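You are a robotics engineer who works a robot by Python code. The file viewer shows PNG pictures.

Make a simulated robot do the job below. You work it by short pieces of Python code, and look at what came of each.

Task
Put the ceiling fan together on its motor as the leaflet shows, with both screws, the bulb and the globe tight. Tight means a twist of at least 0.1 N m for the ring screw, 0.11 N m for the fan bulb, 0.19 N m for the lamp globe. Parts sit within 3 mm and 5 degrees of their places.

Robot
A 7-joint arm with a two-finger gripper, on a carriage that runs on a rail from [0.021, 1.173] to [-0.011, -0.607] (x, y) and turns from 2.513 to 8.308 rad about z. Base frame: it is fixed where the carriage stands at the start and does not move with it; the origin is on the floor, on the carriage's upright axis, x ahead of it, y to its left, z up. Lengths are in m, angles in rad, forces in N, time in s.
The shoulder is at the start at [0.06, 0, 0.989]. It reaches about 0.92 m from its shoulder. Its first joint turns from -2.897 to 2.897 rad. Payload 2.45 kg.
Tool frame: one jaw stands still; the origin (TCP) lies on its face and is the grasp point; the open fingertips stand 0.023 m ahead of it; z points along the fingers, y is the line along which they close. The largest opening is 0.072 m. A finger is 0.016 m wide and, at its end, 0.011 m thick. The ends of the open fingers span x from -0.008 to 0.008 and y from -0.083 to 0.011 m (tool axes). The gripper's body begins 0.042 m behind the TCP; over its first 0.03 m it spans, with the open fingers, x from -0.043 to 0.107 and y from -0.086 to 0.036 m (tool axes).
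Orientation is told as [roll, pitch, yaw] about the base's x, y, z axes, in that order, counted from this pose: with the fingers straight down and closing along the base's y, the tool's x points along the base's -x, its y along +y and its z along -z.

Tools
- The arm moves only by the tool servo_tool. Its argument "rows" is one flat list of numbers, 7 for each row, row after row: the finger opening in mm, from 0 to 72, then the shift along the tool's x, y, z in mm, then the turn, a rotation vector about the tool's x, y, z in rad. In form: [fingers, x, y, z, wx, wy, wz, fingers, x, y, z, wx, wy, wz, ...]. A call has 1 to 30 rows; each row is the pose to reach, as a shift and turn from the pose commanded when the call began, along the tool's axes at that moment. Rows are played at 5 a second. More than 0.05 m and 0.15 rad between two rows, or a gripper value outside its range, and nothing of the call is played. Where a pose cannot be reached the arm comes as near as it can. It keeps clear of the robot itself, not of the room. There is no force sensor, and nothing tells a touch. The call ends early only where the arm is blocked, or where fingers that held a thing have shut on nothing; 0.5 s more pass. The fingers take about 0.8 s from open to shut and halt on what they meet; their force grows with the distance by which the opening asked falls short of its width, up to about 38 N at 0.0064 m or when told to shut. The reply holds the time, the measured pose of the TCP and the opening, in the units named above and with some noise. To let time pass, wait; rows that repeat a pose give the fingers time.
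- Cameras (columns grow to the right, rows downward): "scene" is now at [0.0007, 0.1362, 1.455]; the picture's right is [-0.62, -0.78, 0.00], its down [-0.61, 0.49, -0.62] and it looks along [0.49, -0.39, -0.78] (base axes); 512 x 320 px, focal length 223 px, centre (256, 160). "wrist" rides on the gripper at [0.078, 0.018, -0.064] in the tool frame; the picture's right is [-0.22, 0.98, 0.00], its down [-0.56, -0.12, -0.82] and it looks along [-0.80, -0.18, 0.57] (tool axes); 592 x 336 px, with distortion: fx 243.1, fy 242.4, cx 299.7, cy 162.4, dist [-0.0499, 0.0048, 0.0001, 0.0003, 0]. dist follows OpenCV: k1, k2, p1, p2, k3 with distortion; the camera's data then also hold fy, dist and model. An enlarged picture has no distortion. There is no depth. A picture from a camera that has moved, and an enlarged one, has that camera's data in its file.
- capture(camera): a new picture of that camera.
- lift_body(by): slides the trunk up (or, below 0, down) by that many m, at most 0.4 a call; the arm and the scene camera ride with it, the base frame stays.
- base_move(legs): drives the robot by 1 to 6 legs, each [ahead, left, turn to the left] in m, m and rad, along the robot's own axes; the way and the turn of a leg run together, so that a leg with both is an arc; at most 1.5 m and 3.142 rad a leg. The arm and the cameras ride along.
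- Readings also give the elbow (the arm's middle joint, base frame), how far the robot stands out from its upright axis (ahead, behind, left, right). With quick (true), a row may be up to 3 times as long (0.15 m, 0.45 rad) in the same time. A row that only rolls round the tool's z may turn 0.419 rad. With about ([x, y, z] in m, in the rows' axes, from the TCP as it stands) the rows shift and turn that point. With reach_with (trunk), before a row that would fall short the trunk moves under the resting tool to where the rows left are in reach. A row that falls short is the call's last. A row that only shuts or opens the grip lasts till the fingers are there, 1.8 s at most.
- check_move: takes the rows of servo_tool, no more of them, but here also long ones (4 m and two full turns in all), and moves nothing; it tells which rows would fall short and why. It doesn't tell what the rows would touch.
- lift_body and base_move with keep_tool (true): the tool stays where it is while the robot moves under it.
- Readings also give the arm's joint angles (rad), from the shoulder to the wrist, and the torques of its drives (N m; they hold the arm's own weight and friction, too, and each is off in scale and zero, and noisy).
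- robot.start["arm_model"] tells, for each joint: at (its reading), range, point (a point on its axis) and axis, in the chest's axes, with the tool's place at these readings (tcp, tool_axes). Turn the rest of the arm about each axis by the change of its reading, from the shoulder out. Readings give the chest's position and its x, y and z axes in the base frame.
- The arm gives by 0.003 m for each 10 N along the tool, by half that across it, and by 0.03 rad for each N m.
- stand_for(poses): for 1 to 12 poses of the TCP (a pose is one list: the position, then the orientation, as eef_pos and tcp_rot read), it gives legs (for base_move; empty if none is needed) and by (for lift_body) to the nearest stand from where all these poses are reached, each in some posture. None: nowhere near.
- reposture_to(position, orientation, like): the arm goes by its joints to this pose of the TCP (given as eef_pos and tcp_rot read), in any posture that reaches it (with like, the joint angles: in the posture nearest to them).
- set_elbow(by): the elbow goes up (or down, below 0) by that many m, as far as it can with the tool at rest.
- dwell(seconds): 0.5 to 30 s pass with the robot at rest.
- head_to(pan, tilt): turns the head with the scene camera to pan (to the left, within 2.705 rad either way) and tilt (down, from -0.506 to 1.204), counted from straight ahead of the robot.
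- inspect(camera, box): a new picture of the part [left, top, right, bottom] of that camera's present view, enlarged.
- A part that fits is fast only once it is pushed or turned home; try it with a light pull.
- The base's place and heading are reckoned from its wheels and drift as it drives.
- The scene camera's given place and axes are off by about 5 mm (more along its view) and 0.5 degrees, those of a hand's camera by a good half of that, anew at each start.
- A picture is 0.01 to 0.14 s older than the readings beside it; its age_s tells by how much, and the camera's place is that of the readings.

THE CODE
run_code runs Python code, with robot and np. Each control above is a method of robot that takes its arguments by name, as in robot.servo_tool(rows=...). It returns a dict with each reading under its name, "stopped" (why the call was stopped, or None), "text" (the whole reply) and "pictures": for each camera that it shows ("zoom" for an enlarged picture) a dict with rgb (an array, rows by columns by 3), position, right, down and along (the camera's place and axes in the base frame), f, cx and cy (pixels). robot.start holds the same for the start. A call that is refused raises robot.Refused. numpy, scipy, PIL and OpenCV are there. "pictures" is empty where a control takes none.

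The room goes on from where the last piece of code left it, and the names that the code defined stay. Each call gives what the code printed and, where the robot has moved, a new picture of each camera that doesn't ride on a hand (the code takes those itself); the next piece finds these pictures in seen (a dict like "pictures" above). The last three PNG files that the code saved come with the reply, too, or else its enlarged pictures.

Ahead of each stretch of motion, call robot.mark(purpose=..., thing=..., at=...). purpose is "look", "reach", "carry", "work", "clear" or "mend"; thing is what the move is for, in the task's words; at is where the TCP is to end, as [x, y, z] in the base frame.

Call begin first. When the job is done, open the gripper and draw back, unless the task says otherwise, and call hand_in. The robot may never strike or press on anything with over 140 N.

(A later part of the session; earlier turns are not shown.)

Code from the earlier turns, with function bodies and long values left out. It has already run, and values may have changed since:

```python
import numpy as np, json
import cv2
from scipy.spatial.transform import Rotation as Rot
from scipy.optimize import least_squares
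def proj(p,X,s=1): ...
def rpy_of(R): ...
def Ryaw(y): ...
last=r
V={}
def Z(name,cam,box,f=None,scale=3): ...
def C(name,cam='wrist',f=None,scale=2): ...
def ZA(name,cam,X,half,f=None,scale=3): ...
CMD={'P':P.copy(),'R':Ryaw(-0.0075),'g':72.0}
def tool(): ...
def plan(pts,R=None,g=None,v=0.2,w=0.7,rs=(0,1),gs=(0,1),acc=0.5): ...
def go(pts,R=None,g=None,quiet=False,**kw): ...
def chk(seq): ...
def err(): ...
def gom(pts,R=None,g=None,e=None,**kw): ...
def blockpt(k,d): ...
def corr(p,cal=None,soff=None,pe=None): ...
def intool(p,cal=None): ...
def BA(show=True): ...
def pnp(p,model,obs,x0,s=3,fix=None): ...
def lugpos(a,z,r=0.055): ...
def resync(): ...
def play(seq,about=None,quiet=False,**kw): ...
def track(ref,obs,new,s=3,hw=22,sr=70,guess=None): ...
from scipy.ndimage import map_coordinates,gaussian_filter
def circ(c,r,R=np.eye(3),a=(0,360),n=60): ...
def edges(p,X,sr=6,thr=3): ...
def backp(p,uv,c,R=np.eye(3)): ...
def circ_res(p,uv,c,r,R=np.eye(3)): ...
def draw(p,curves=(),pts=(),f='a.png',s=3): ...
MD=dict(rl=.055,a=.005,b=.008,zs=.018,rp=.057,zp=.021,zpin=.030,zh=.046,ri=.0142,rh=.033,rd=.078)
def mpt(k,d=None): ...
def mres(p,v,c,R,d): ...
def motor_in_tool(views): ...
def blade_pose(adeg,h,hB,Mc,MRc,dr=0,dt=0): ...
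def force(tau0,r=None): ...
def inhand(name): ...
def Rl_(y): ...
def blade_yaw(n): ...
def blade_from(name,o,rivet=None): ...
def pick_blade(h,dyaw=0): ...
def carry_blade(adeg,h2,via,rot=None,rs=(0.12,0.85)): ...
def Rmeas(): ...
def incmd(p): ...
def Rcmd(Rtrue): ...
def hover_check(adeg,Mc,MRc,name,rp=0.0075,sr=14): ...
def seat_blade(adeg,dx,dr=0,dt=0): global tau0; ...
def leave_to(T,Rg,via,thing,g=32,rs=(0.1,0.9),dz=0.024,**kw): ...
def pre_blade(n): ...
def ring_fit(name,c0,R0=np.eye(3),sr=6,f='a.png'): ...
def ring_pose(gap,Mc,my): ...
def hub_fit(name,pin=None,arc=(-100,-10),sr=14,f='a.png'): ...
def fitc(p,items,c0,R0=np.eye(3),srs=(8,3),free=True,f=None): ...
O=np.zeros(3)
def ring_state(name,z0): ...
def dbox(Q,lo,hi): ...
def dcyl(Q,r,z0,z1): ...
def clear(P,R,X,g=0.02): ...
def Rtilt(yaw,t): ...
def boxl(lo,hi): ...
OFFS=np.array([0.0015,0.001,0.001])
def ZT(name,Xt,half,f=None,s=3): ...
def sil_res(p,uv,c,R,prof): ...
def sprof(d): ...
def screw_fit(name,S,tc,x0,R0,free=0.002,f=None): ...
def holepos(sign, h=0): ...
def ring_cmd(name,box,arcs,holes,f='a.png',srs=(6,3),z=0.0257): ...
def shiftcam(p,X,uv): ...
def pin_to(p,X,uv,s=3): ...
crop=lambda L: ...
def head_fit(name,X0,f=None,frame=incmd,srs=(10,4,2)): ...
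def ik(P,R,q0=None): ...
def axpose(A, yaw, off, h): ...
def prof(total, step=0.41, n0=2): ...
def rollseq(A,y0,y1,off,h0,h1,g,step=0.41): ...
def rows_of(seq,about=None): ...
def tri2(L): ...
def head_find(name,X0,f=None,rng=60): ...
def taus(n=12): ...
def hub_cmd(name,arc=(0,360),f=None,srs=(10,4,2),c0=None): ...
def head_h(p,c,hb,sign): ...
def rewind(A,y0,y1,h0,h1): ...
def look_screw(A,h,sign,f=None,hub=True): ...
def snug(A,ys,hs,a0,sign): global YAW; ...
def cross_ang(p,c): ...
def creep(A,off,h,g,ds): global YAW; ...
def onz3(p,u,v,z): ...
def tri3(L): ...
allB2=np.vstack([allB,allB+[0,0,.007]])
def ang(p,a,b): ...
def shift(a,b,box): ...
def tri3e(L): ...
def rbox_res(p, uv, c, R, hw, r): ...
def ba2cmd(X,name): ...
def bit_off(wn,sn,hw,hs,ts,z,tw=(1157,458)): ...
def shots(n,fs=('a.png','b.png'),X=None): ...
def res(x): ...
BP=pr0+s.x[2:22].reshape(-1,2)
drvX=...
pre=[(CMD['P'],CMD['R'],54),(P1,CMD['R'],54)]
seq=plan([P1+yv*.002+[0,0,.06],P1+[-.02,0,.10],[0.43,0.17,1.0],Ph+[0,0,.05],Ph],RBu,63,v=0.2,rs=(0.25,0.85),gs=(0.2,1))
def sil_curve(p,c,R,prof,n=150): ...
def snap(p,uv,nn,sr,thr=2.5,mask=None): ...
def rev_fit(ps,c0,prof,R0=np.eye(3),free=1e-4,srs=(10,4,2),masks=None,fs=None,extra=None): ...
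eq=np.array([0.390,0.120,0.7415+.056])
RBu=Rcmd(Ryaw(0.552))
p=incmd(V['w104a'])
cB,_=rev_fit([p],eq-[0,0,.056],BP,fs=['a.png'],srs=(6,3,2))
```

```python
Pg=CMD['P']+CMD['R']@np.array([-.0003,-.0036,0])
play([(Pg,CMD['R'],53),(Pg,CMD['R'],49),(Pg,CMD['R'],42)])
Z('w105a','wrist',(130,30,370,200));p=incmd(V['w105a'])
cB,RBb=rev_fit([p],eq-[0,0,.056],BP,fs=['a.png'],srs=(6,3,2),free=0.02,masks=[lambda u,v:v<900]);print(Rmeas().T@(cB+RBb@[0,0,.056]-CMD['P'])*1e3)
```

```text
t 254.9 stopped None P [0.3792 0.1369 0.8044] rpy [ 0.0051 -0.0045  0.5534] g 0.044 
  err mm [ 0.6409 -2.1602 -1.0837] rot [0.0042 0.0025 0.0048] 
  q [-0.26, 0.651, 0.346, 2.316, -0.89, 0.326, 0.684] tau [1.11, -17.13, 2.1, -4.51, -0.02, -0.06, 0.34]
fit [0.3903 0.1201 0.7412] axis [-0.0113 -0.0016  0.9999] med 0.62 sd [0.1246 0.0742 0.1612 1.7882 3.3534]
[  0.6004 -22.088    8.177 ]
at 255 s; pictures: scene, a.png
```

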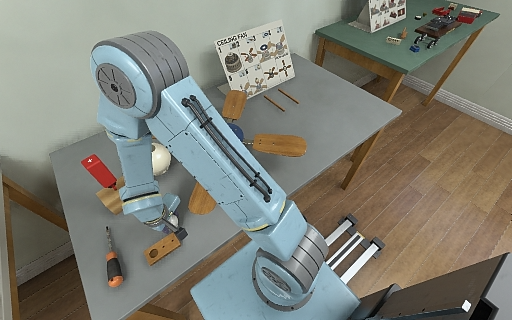

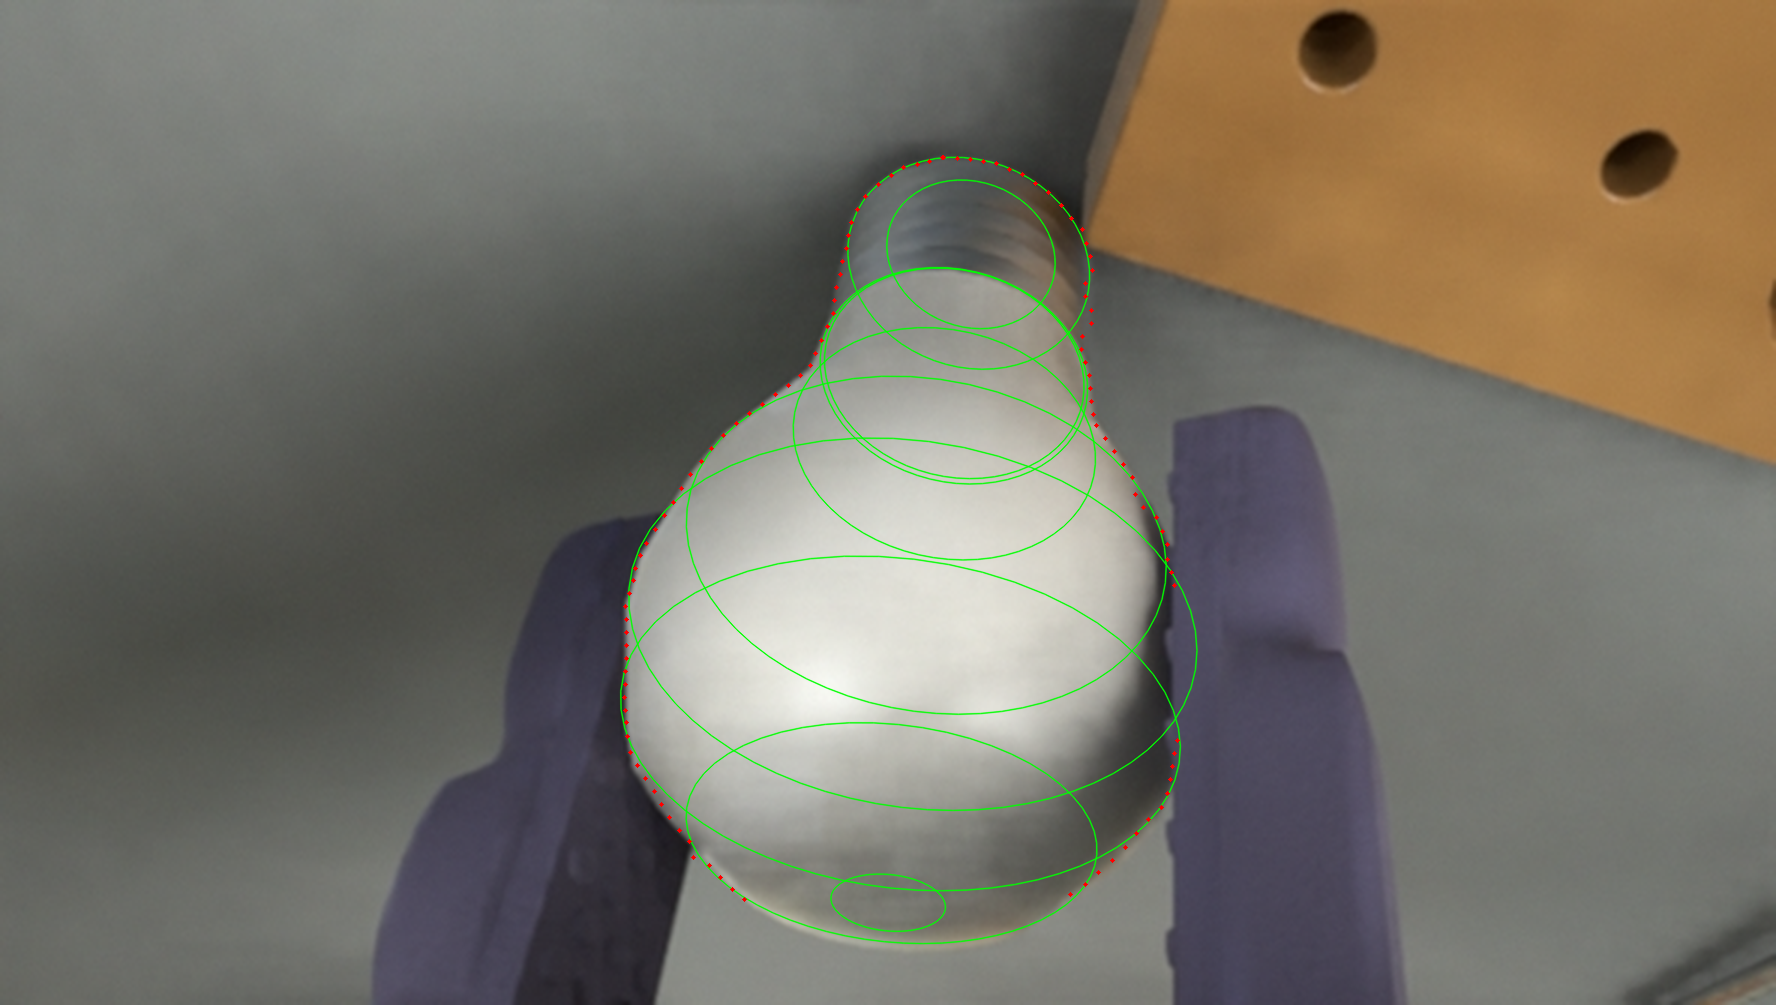

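```python
capT=np.array([0.0002,-.0221,.0642]);HUB=np.array([0.5375,-0.1855,0.8858])
RS=Ryaw(2.6);PS=HUB+[0,0,.008]-RS@capT
robot.mark(purpose='carry',thing='fan bulb',at=[float(x) for x in PS-[0,0,.02]])
seq=plan([CMD['P']+[0.002,0,.09],CMD['P']+[.03,-.03,.18],PS+[-.03,.06,.04],PS+[0,0,.025],PS],np.array([0,0,2.05])+Rot.from_matrix(RS@(Rot.from_rotvec([0,0,2.05]).as_matrix()@CMD['R']).T).as_rotvec()*0,42,v=0.2,w=0.72,rs=(0.15,0.95))
seq=plan([CMD['P']+[0.002,0,.09],CMD['P']+[.03,-.03,.18],PS+[-.03,.06,.04],PS+[0,0,.025],PS],RS,42,v=0.2,w=0.72,rs=(0.15,0.95))
print([round(1e3*clear(P-OFFS,R,np.vstack([allB2,drvX]),.044)) for P,R,g in seq]);print([(round(1e3*np.linalg.norm(allB2-(P-OFFS+R@capT),axis=1).min())) for P,R,g in seq]);chk(seq)
play(seq)
C('w106','wrist','a.png');Z('w106a','wrist',(130,0,400,200),'b.png');ZA('s106','scene',HUB+[0,0,.02],0.05,'c.png');print(last['text'])
```

```text
[30, 40, 51, 62, 83, 103, 109, 111, 113, 114, 115, 115, 110, 101, 89, 79, 76, 67, 50, 42]
[120, 104, 83, 76, 79, 85, 87, 88, 87, 84, 81, 78, 78, 67, 58, 46, 35, 33, 33, 32]
20 every row is in reach
t 259.4 stopped None P [ 0.5256 -0.205   0.9575] rpy [ 0.0009 -0.0047  2.5962] g 0.044 
  err mm [-0.352  -0.699  -0.4892] rot [ 0.0017  0.0045 -0.0038] 
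  q [1.011, 0.745, 1.068, 1.813, -1.094, 1.243, -2.599] tau [0.83, -18.56, 6.59, -8.21, 0.17, -0.13, 0.33]
time: 259.4
eef_pos: [0.5268, -0.2054, 0.9577]
tcp_rot: [0.001, -0.003, 2.594]
grip_width: 0.044
joint angles: [1.011, 0.745, 1.068, 1.813, -1.094, 1.243, -2.599]
joint torques: [0.83, -18.56, 6.59, -8.21, 0.17, -0.13, 0.33]
elbow: [0.237, -0.2816, 1.2781]
joints allow a turn about the tool's z of: [6.283, -0.349]
trunk travel left (down, up): [-0.472, 0.118]
robot x, y, heading: [-0.001, -0.0519, -0.008]
stands out: [0.613, 0.228, 1.436, 0.766]
chest position: [-0.0, -0.0518, 0.9896]
chest axes: [[1.0, -0.0077, 0.0], [0.0077, 1.0, 0.0], [0.0, 0.0, 1.0]]
head pan, tilt: [-0.672, 0.901]
at 259 s; pictures: scene, a.png, b.png, c.png
```

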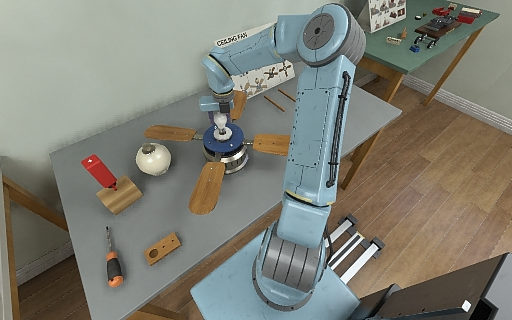

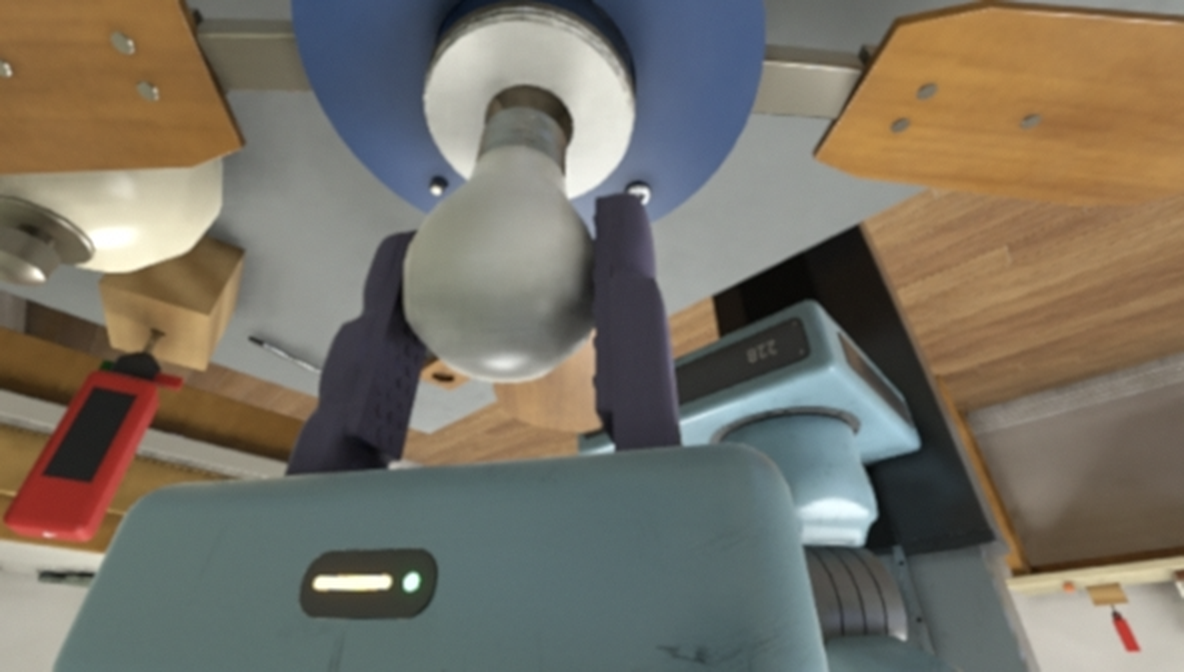

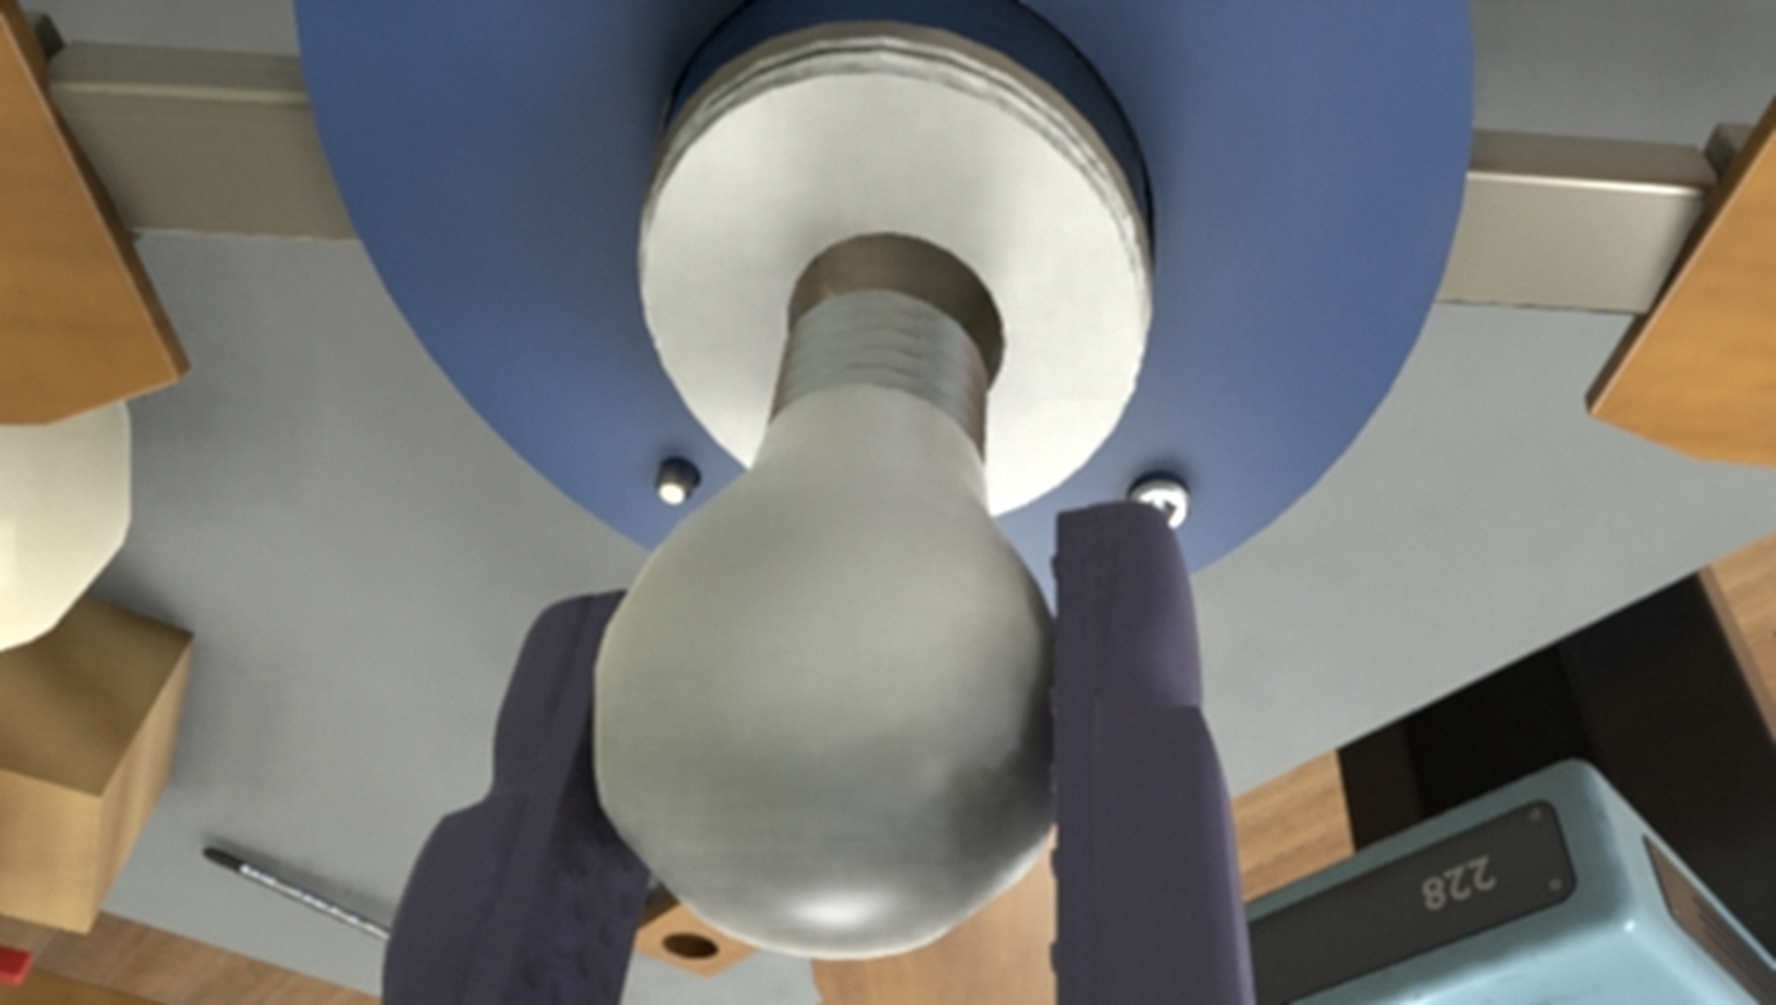

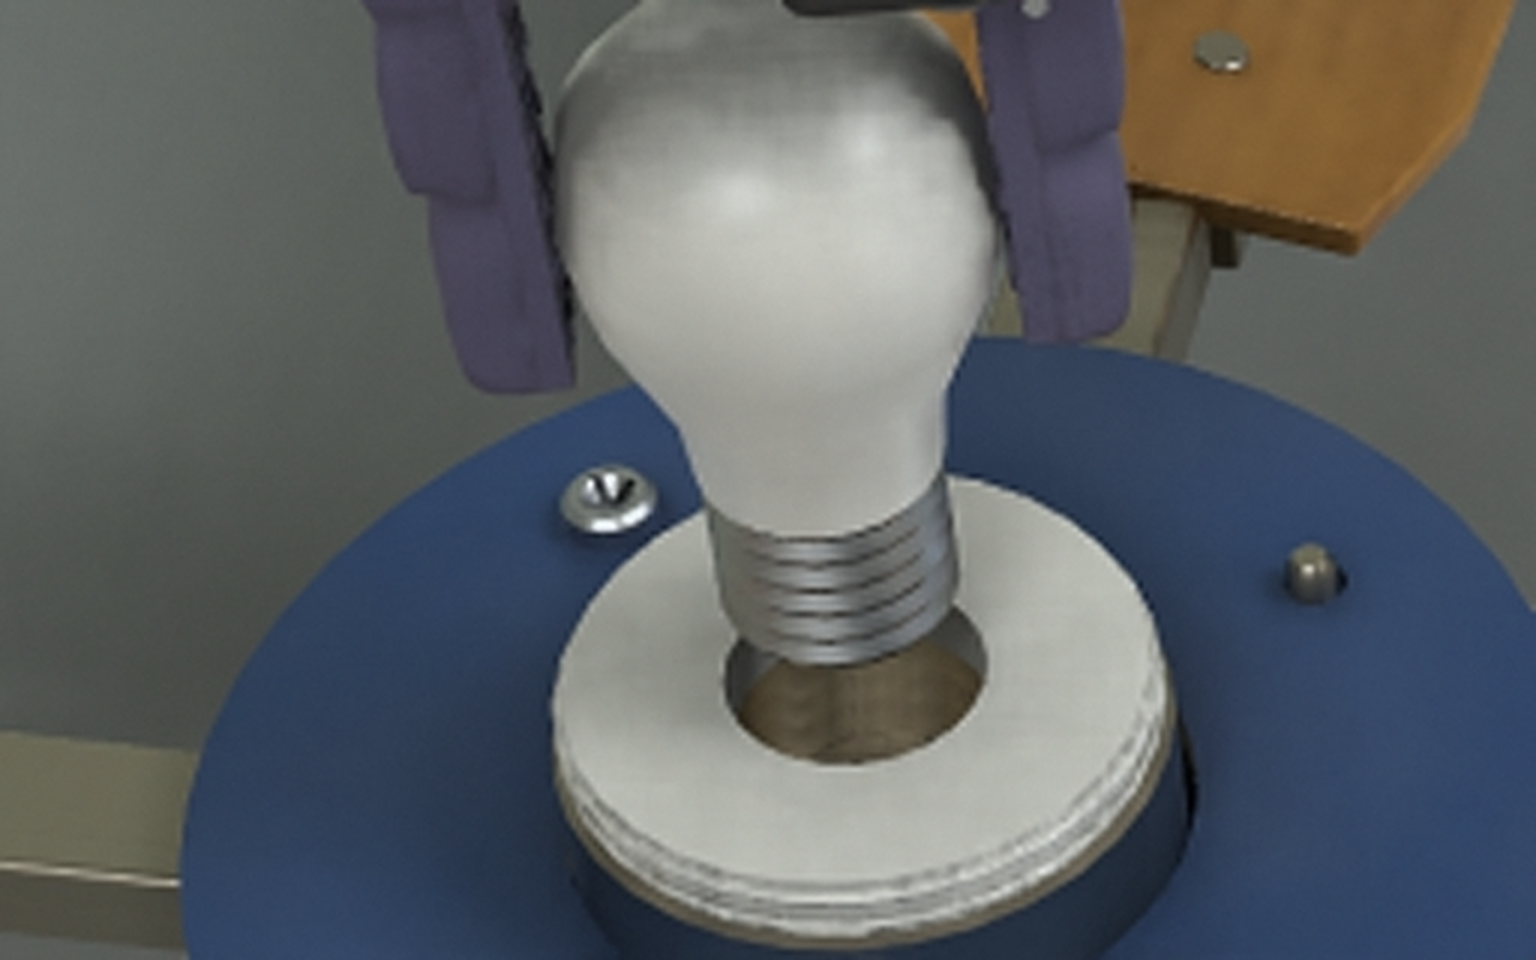

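```python
pw=incmd(V['w106a']);ps=corr(V['s106'])
hw,Rw,e=fitc(pw,[(O,MD['rh'],(-160,110),70),(O,MD['ri'],(-130,40),30)],HUB,srs=(4,2,1.2),free=True);print(hw,Rot.from_matrix(Rw).as_rotvec(),e)
hs,Rs_,e=fitc(ps,[(O,MD['rh'],(10,60),20),(O,MD['rh'],(-110,-55),20),(O,MD['ri'],(50,270),40)],HUB-OFFS,srs=(6,3,2),free=False);print(hs,e)
ps2=pin_to(ps,hw,proj(ps,hs,3)[0])
cB,RBb=rev_fit([pw,ps2],CMD['P']+Rmeas()@capT,BP,fs=['a.png','b.png'],srs=(4,3,2),free=0.02,masks=[lambda u,v:v<900 and not(u>1030 and v>590),lambda u,v:v>10])
print('cap-hub',(cB-hw)*1e3,'eq-hub',(cB+RBb@[0,0,.056]-hw)*1e3,'cap tool',Rmeas().T@(cB-CMD['P'])*1e3,'eq tool',Rmeas().T@(cB+RBb@[0,0,.056]-CMD['P'])*1e3)
```

```text
[ 0.5368 -0.1854  0.8865] [-0.0142 -0.0059  0.    ] 0.29
[ 0.5345 -0.1858  0.8854] 0.38
fit [ 0.538  -0.1859  0.8948] axis [-0.0045 -0.0033  1.    ] med 0.83 sd [0.0691 0.069  0.0122 1.979  1.9852]
cap-hub [ 1.164  -0.4731  8.313 ] eq-hub [ 0.9118 -0.6555 64.3122] cap tool [  0.983  -22.0801  63.1633] eq tool [  0.6454 -21.7413   7.1653]
at 259 s; pictures: a.png, b.png
```

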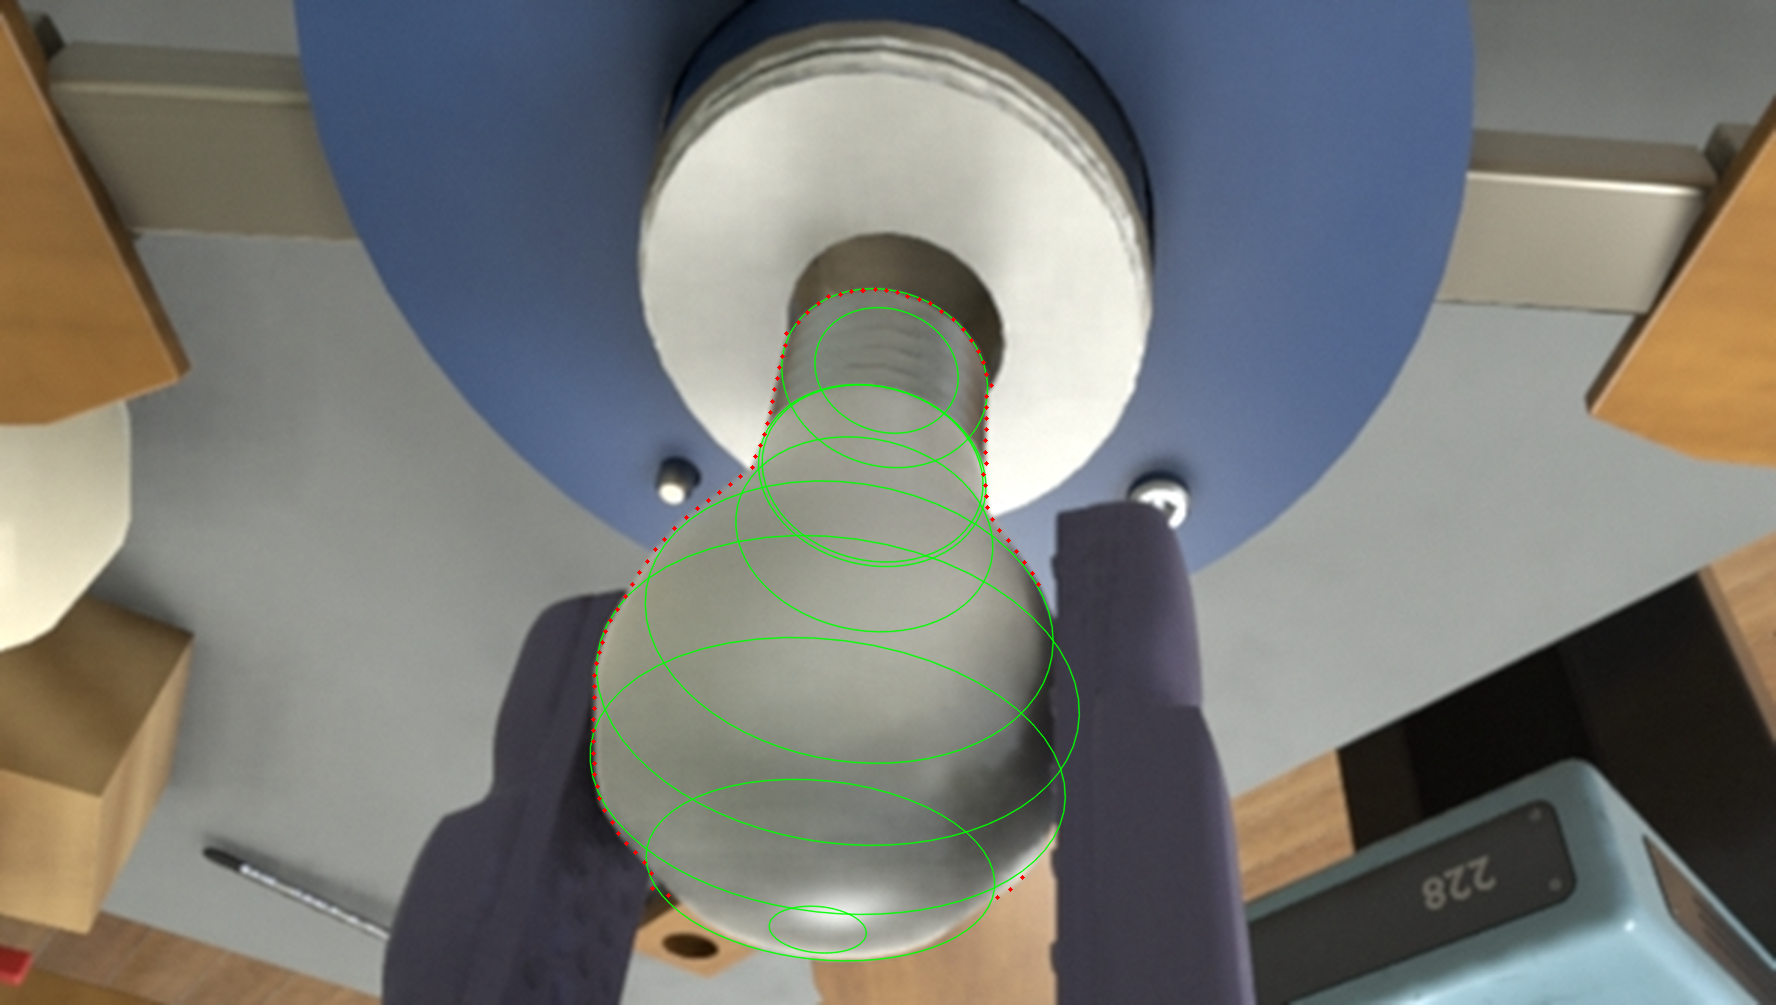

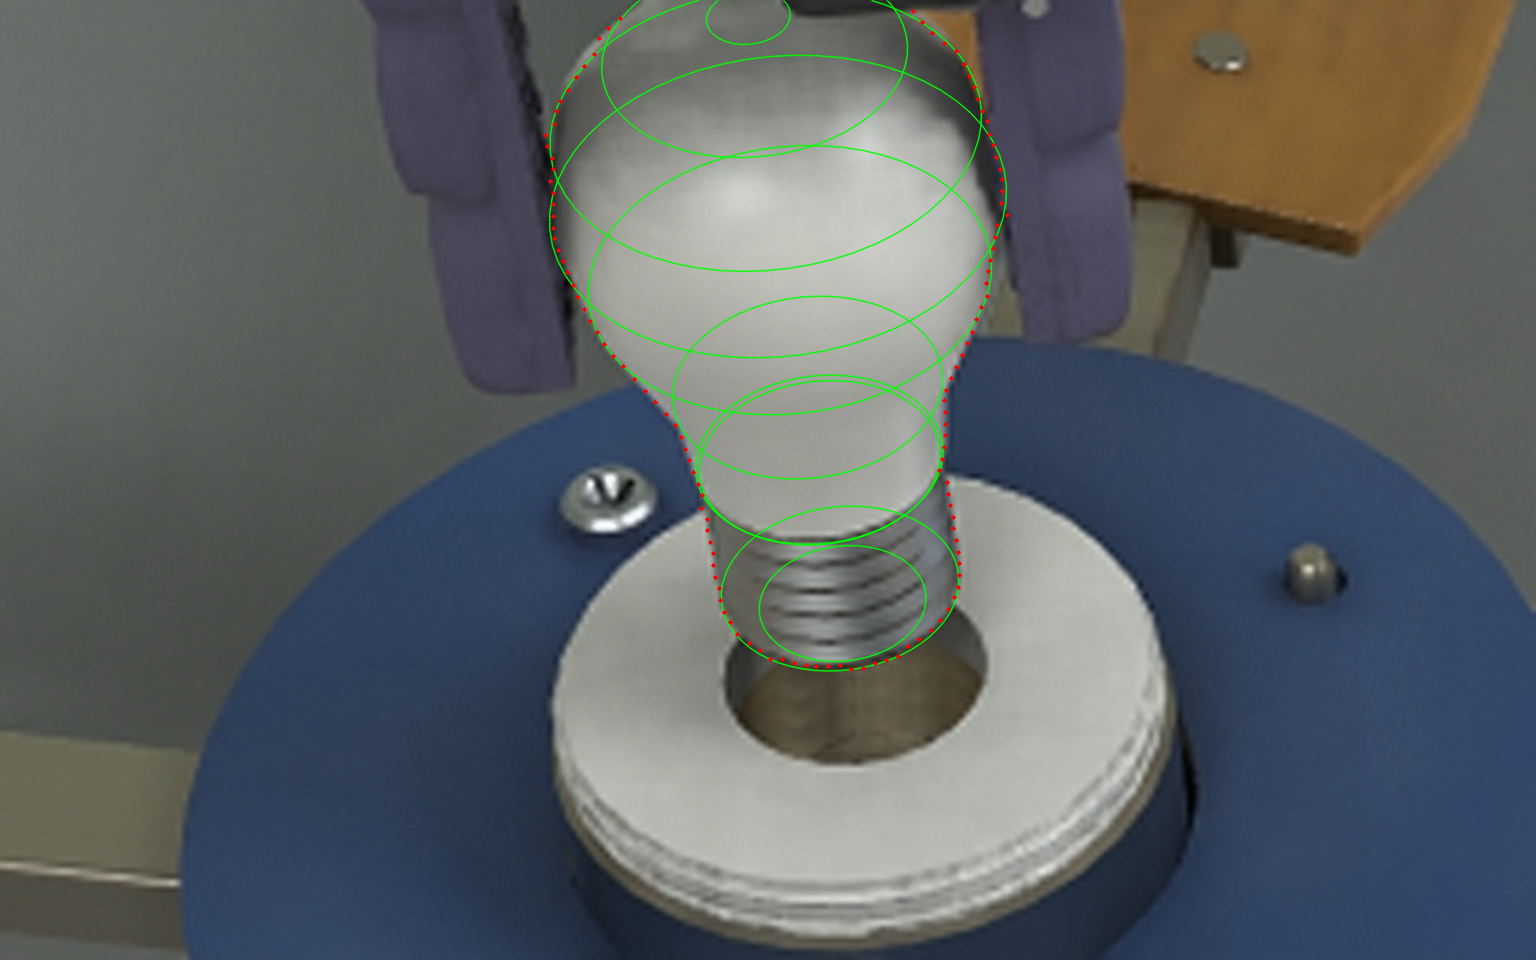

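```python
capT=np.array([.0007,-.022,.0632])
HA=CMD['P']+RS@capT-np.array([1.05,-.55,8.3])*1e-3;print(HA)
def bpose(y,d,T=None):
    R=Ryaw(y);return HA-[0,0,d]-R@(capT if T is None else T),R
t0=np.array(last['joint torques'])
play(plan([bpose(2.6,-.003)[0],bpose(2.6,.009)[0]],None,42,v=0.03));F=force(t0);print(F);dep=.009
while F[2]<4 and dep<.02:
    dep+=.003;play([(*bpose(2.6,dep-.0015),42),(*bpose(2.6,dep),42)],quiet=True);F=force(t0);print(dep,F,(np.array(last['eef_pos'])-CMD['P'])*1e3)
Z('w107a','wrist',(130,0,400,200),'a.png');ZA('s107','scene',HUB+[0,0,.02],0.05,'b.png')
```

```text
[ 0.5368 -0.1853  0.8865]
t 261.1 stopped None P [ 0.5255 -0.2034  0.9394] rpy [ 0.0026 -0.0038  2.6018] g 0.044 
  err mm [ 0.5715  0.3906 -1.2924] rot [-0.0003  0.0046  0.0018] 
  q [0.998, 0.768, 1.045, 1.836, -1.112, 1.201, -2.566] tau [1.16, -18.63, 6.73, -7.64, 0.12, -0.22, 0.33]
[ 2.28 -0.29  0.37  0.07  0.5  -0.  ]
0.012 [-1.97  0.25  1.92  0.08  0.12 -0.01] [ 0.514  -1.8159  0.2   ]
0.015 [-0.7   0.35 11.43 -0.02  0.61  0.05] [ 0.514  -1.9159  3.1   ]
at 262 s; pictures: scene, a.png, b.png
```

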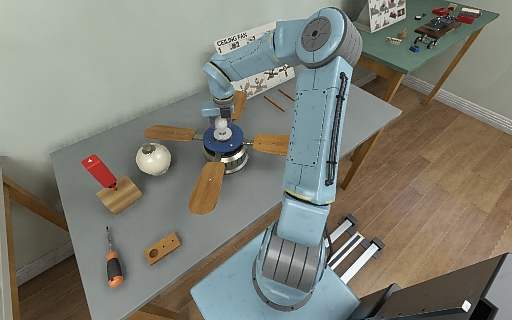

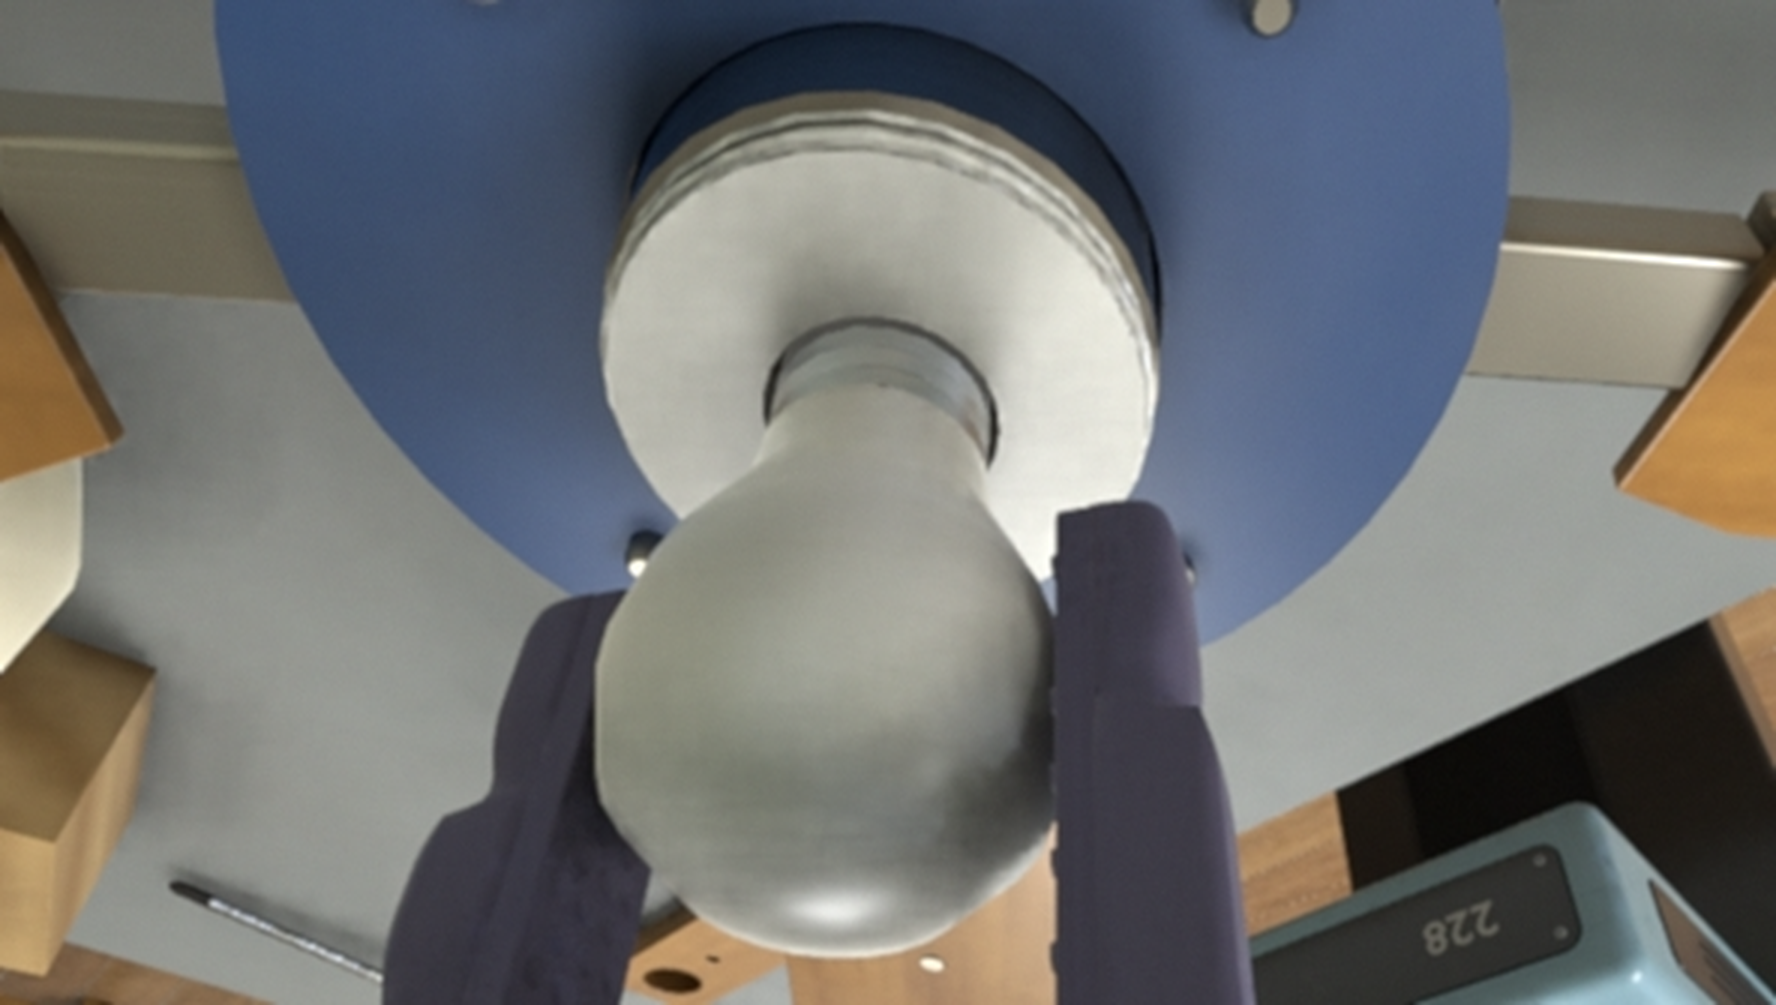

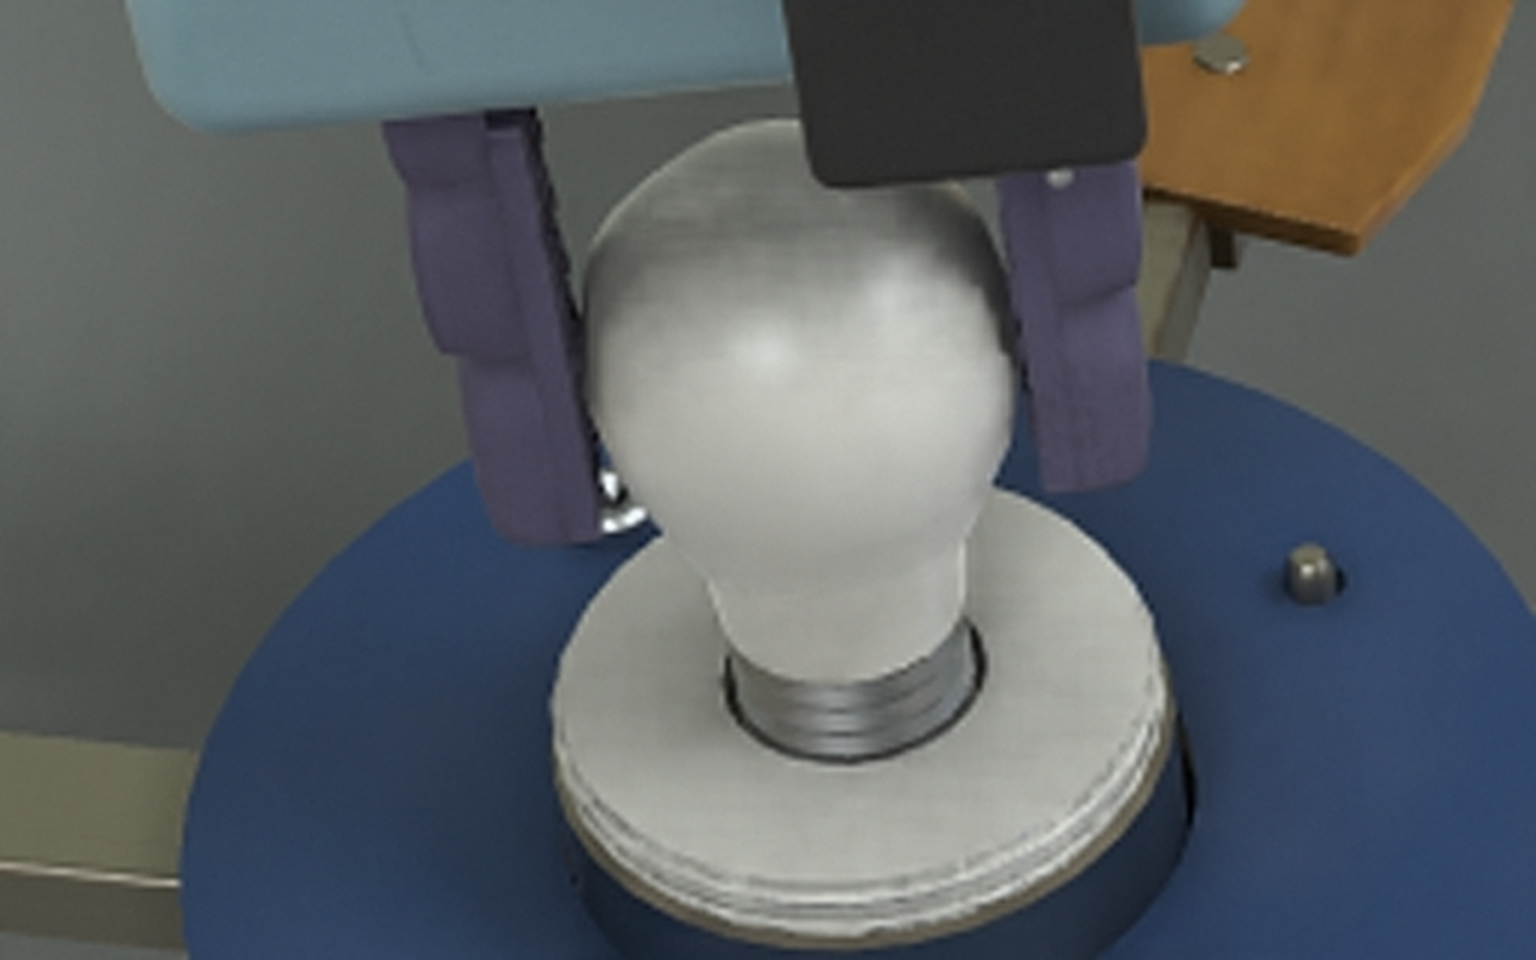

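```python
def bseq(y0,y1,d0,d1,g,step=0.147,T=None,n0=2): return [(*bpose(y0+(y1-y0)*s,d0+(d1-d0)*s,T),g) for s in prof(y1-y0,step,n0)]
def bdepth(n,f=None):
    Z('w%da'%n,'wrist',(130,0,400,200));pw=incmd(V['w%da'%n]);y=np.degrees(rpy_of(CMD['R'])[2])-149
    h,R,e=fitc(pw,[(O,MD['rh'],(-150+y,100+y),70),(O,MD['ri'],(-110+y,20+y),30)],HA,srs=(4,2,1.2),free=False,f=f)
    ht=Rmeas().T@(h-CMD['P']);print('hub',h,e,'in tool',ht*1e3,'depth',(capT[2]-ht[2])*1e3)
bdepth(107)
robot.mark(purpose='work',thing='fan bulb',at=[float(x) for x in bpose(-3.7,.015)[0]])
AB=[.0007,-.022,.03]
play([(*bpose(2.6,.013),42)]+bseq(2.6,-1.4,.013,.0152,42),about=AB);YAW=-1.4
bdepth(108,'a.png');ZA('s108','scene',HUB+[0,0,.02],0.05,'b.png');print(last["joints allow a turn about the tool's z of"])
```

```text
hub [ 0.537  -0.1861  0.885 ] 0.47 in tool [  1.4403 -21.3772  49.6942] depth 13.505814529210694
t 268.8 stopped None P [ 0.5584 -0.1838  0.9358] rpy [-0.0053  0.0004 -1.3988] g 0.044 
  err mm [-0.2462 -1.5247  1.3175] rot [-0.0005  0.0053  0.0012] 
  q [0.398, 0.585, 0.215, 1.74, -0.422, 0.981, 1.019] tau [1.22, -18.89, 1.67, -9.22, 0.17, -0.29, 0.37]
hub [ 0.5368 -0.1859  0.8844] 0.3 in tool [  0.1547 -21.9058  50.2382] depth 12.961806264155863
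[4.189, -4.538]
at 269 s; pictures: scene, a.png, b.png
```

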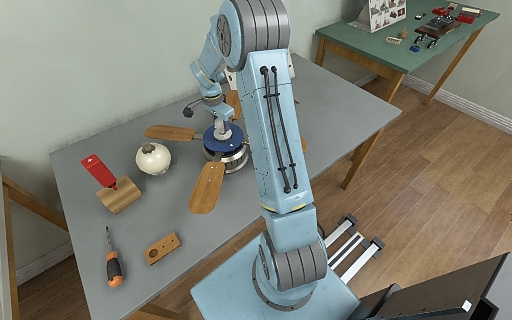

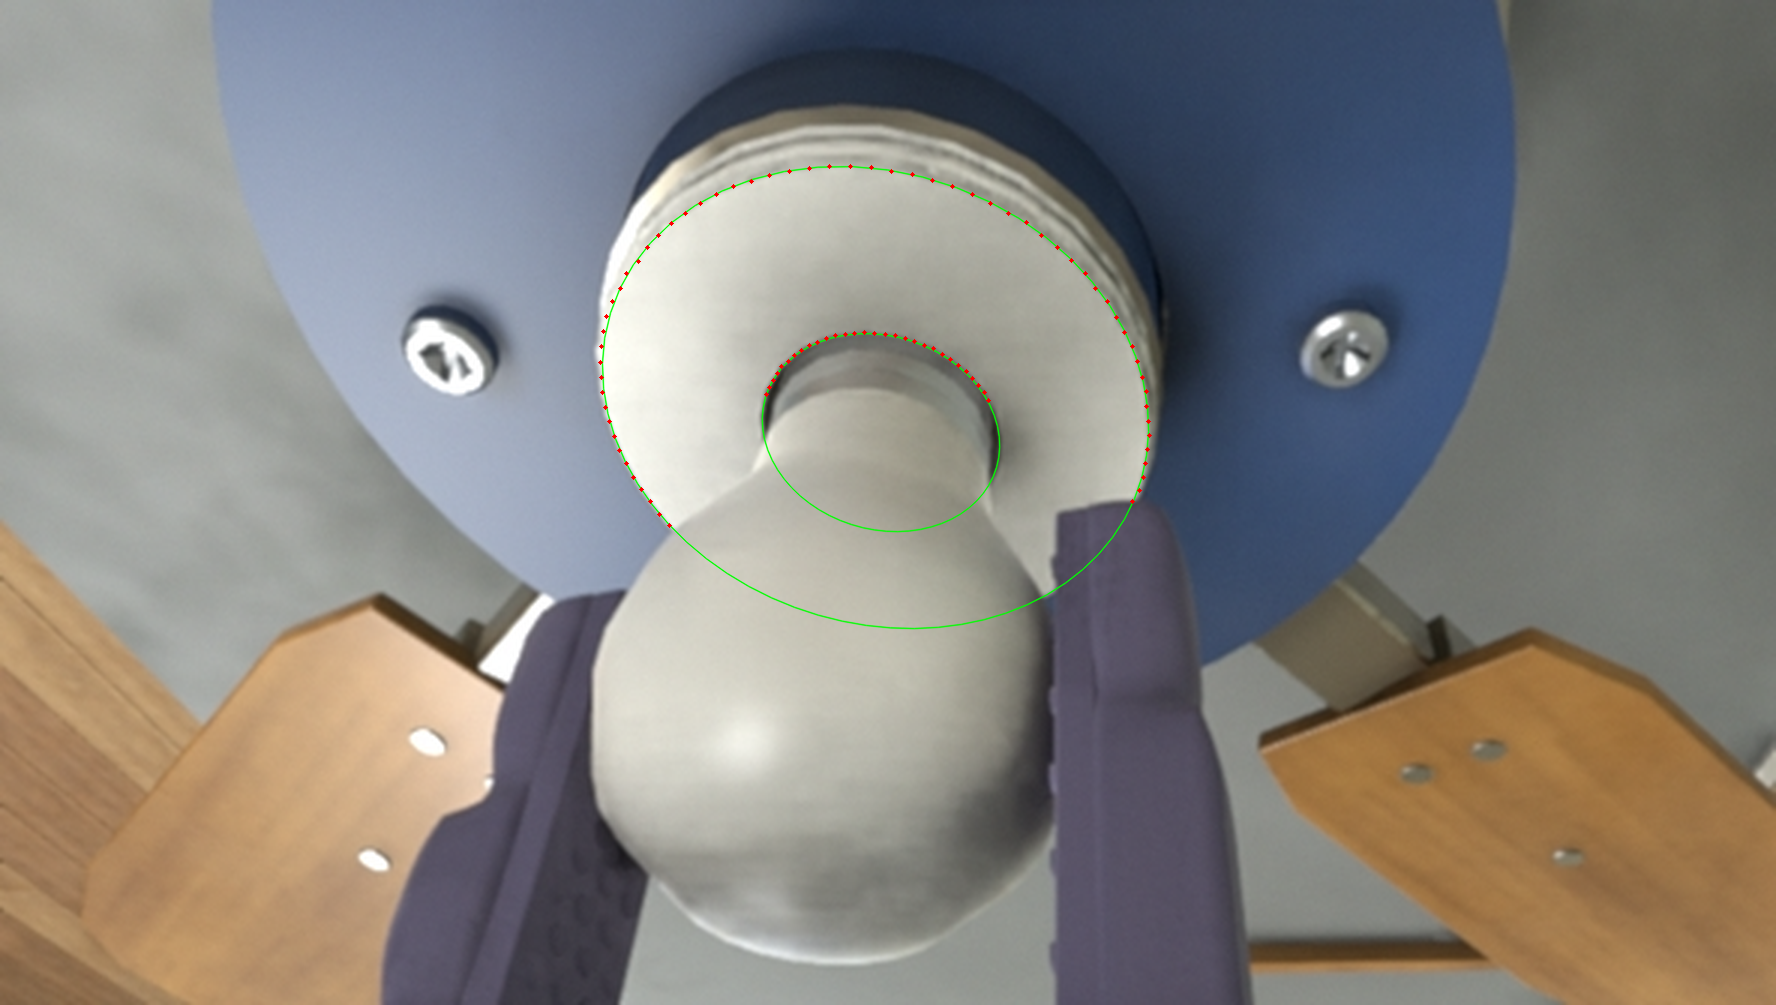

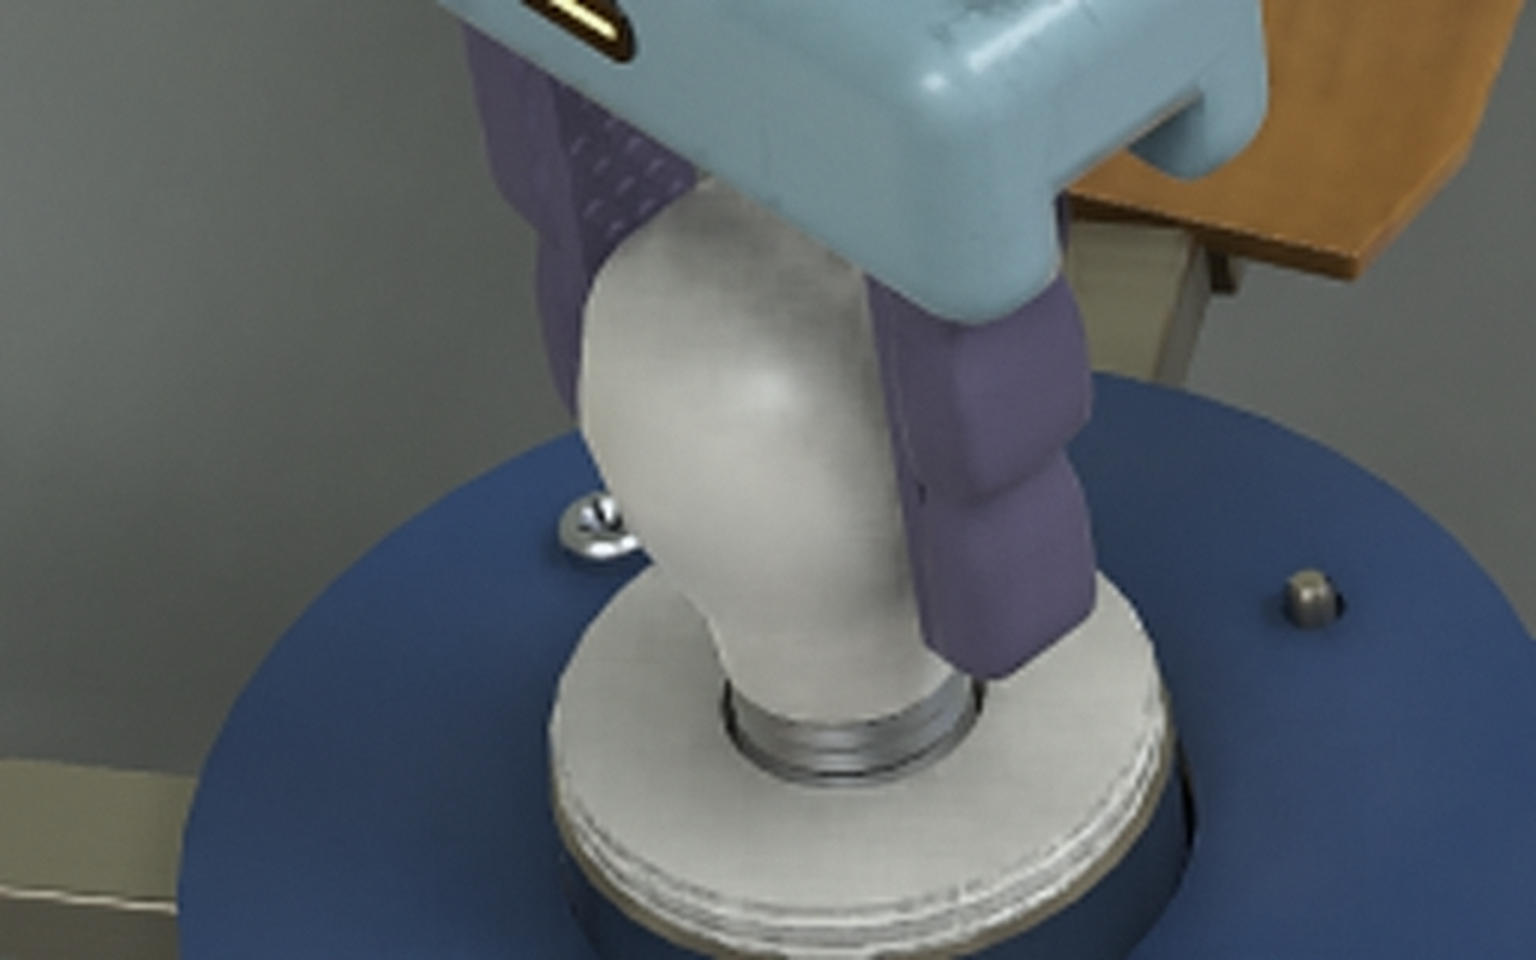

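```python
PIT=.0036/(2*np.pi)
def bd(turned): return .0128+PIT*turned
play(bseq(-1.4,-4.1,.0152,bd(6.7),42),about=AB);YAW=-4.1;TURN=6.7
bdepth(109,'a.png');ZA('s109','scene',HUB+[0,0,.02],0.05,'b.png');print(last["joints allow a turn about the tool's z of"],last['elbow'])
```

```text
t 273.1 stopped None P [ 0.5192 -0.199   0.9333] rpy [-0.0037 -0.0032  2.1846] g 0.044 
  err mm [ 0.7508 -1.6681  0.2125] rot [ 0.0048 -0.0012  0.0014] 
  q [-0.291, 0.667, -0.855, 1.873, 0.36, 1.058, 2.927] tau [0.36, -19.0, -3.73, -9.98, 0.81, -0.17, 0.38]
hub [ 0.5364 -0.1851  0.8853] 0.32 in tool [  0.5252 -21.5482  47.8748] depth 15.325220584255492
[1.571, -6.283] [0.3273, -0.0026, 1.2916]
at 273 s; pictures: scene, a.png, b.png
```

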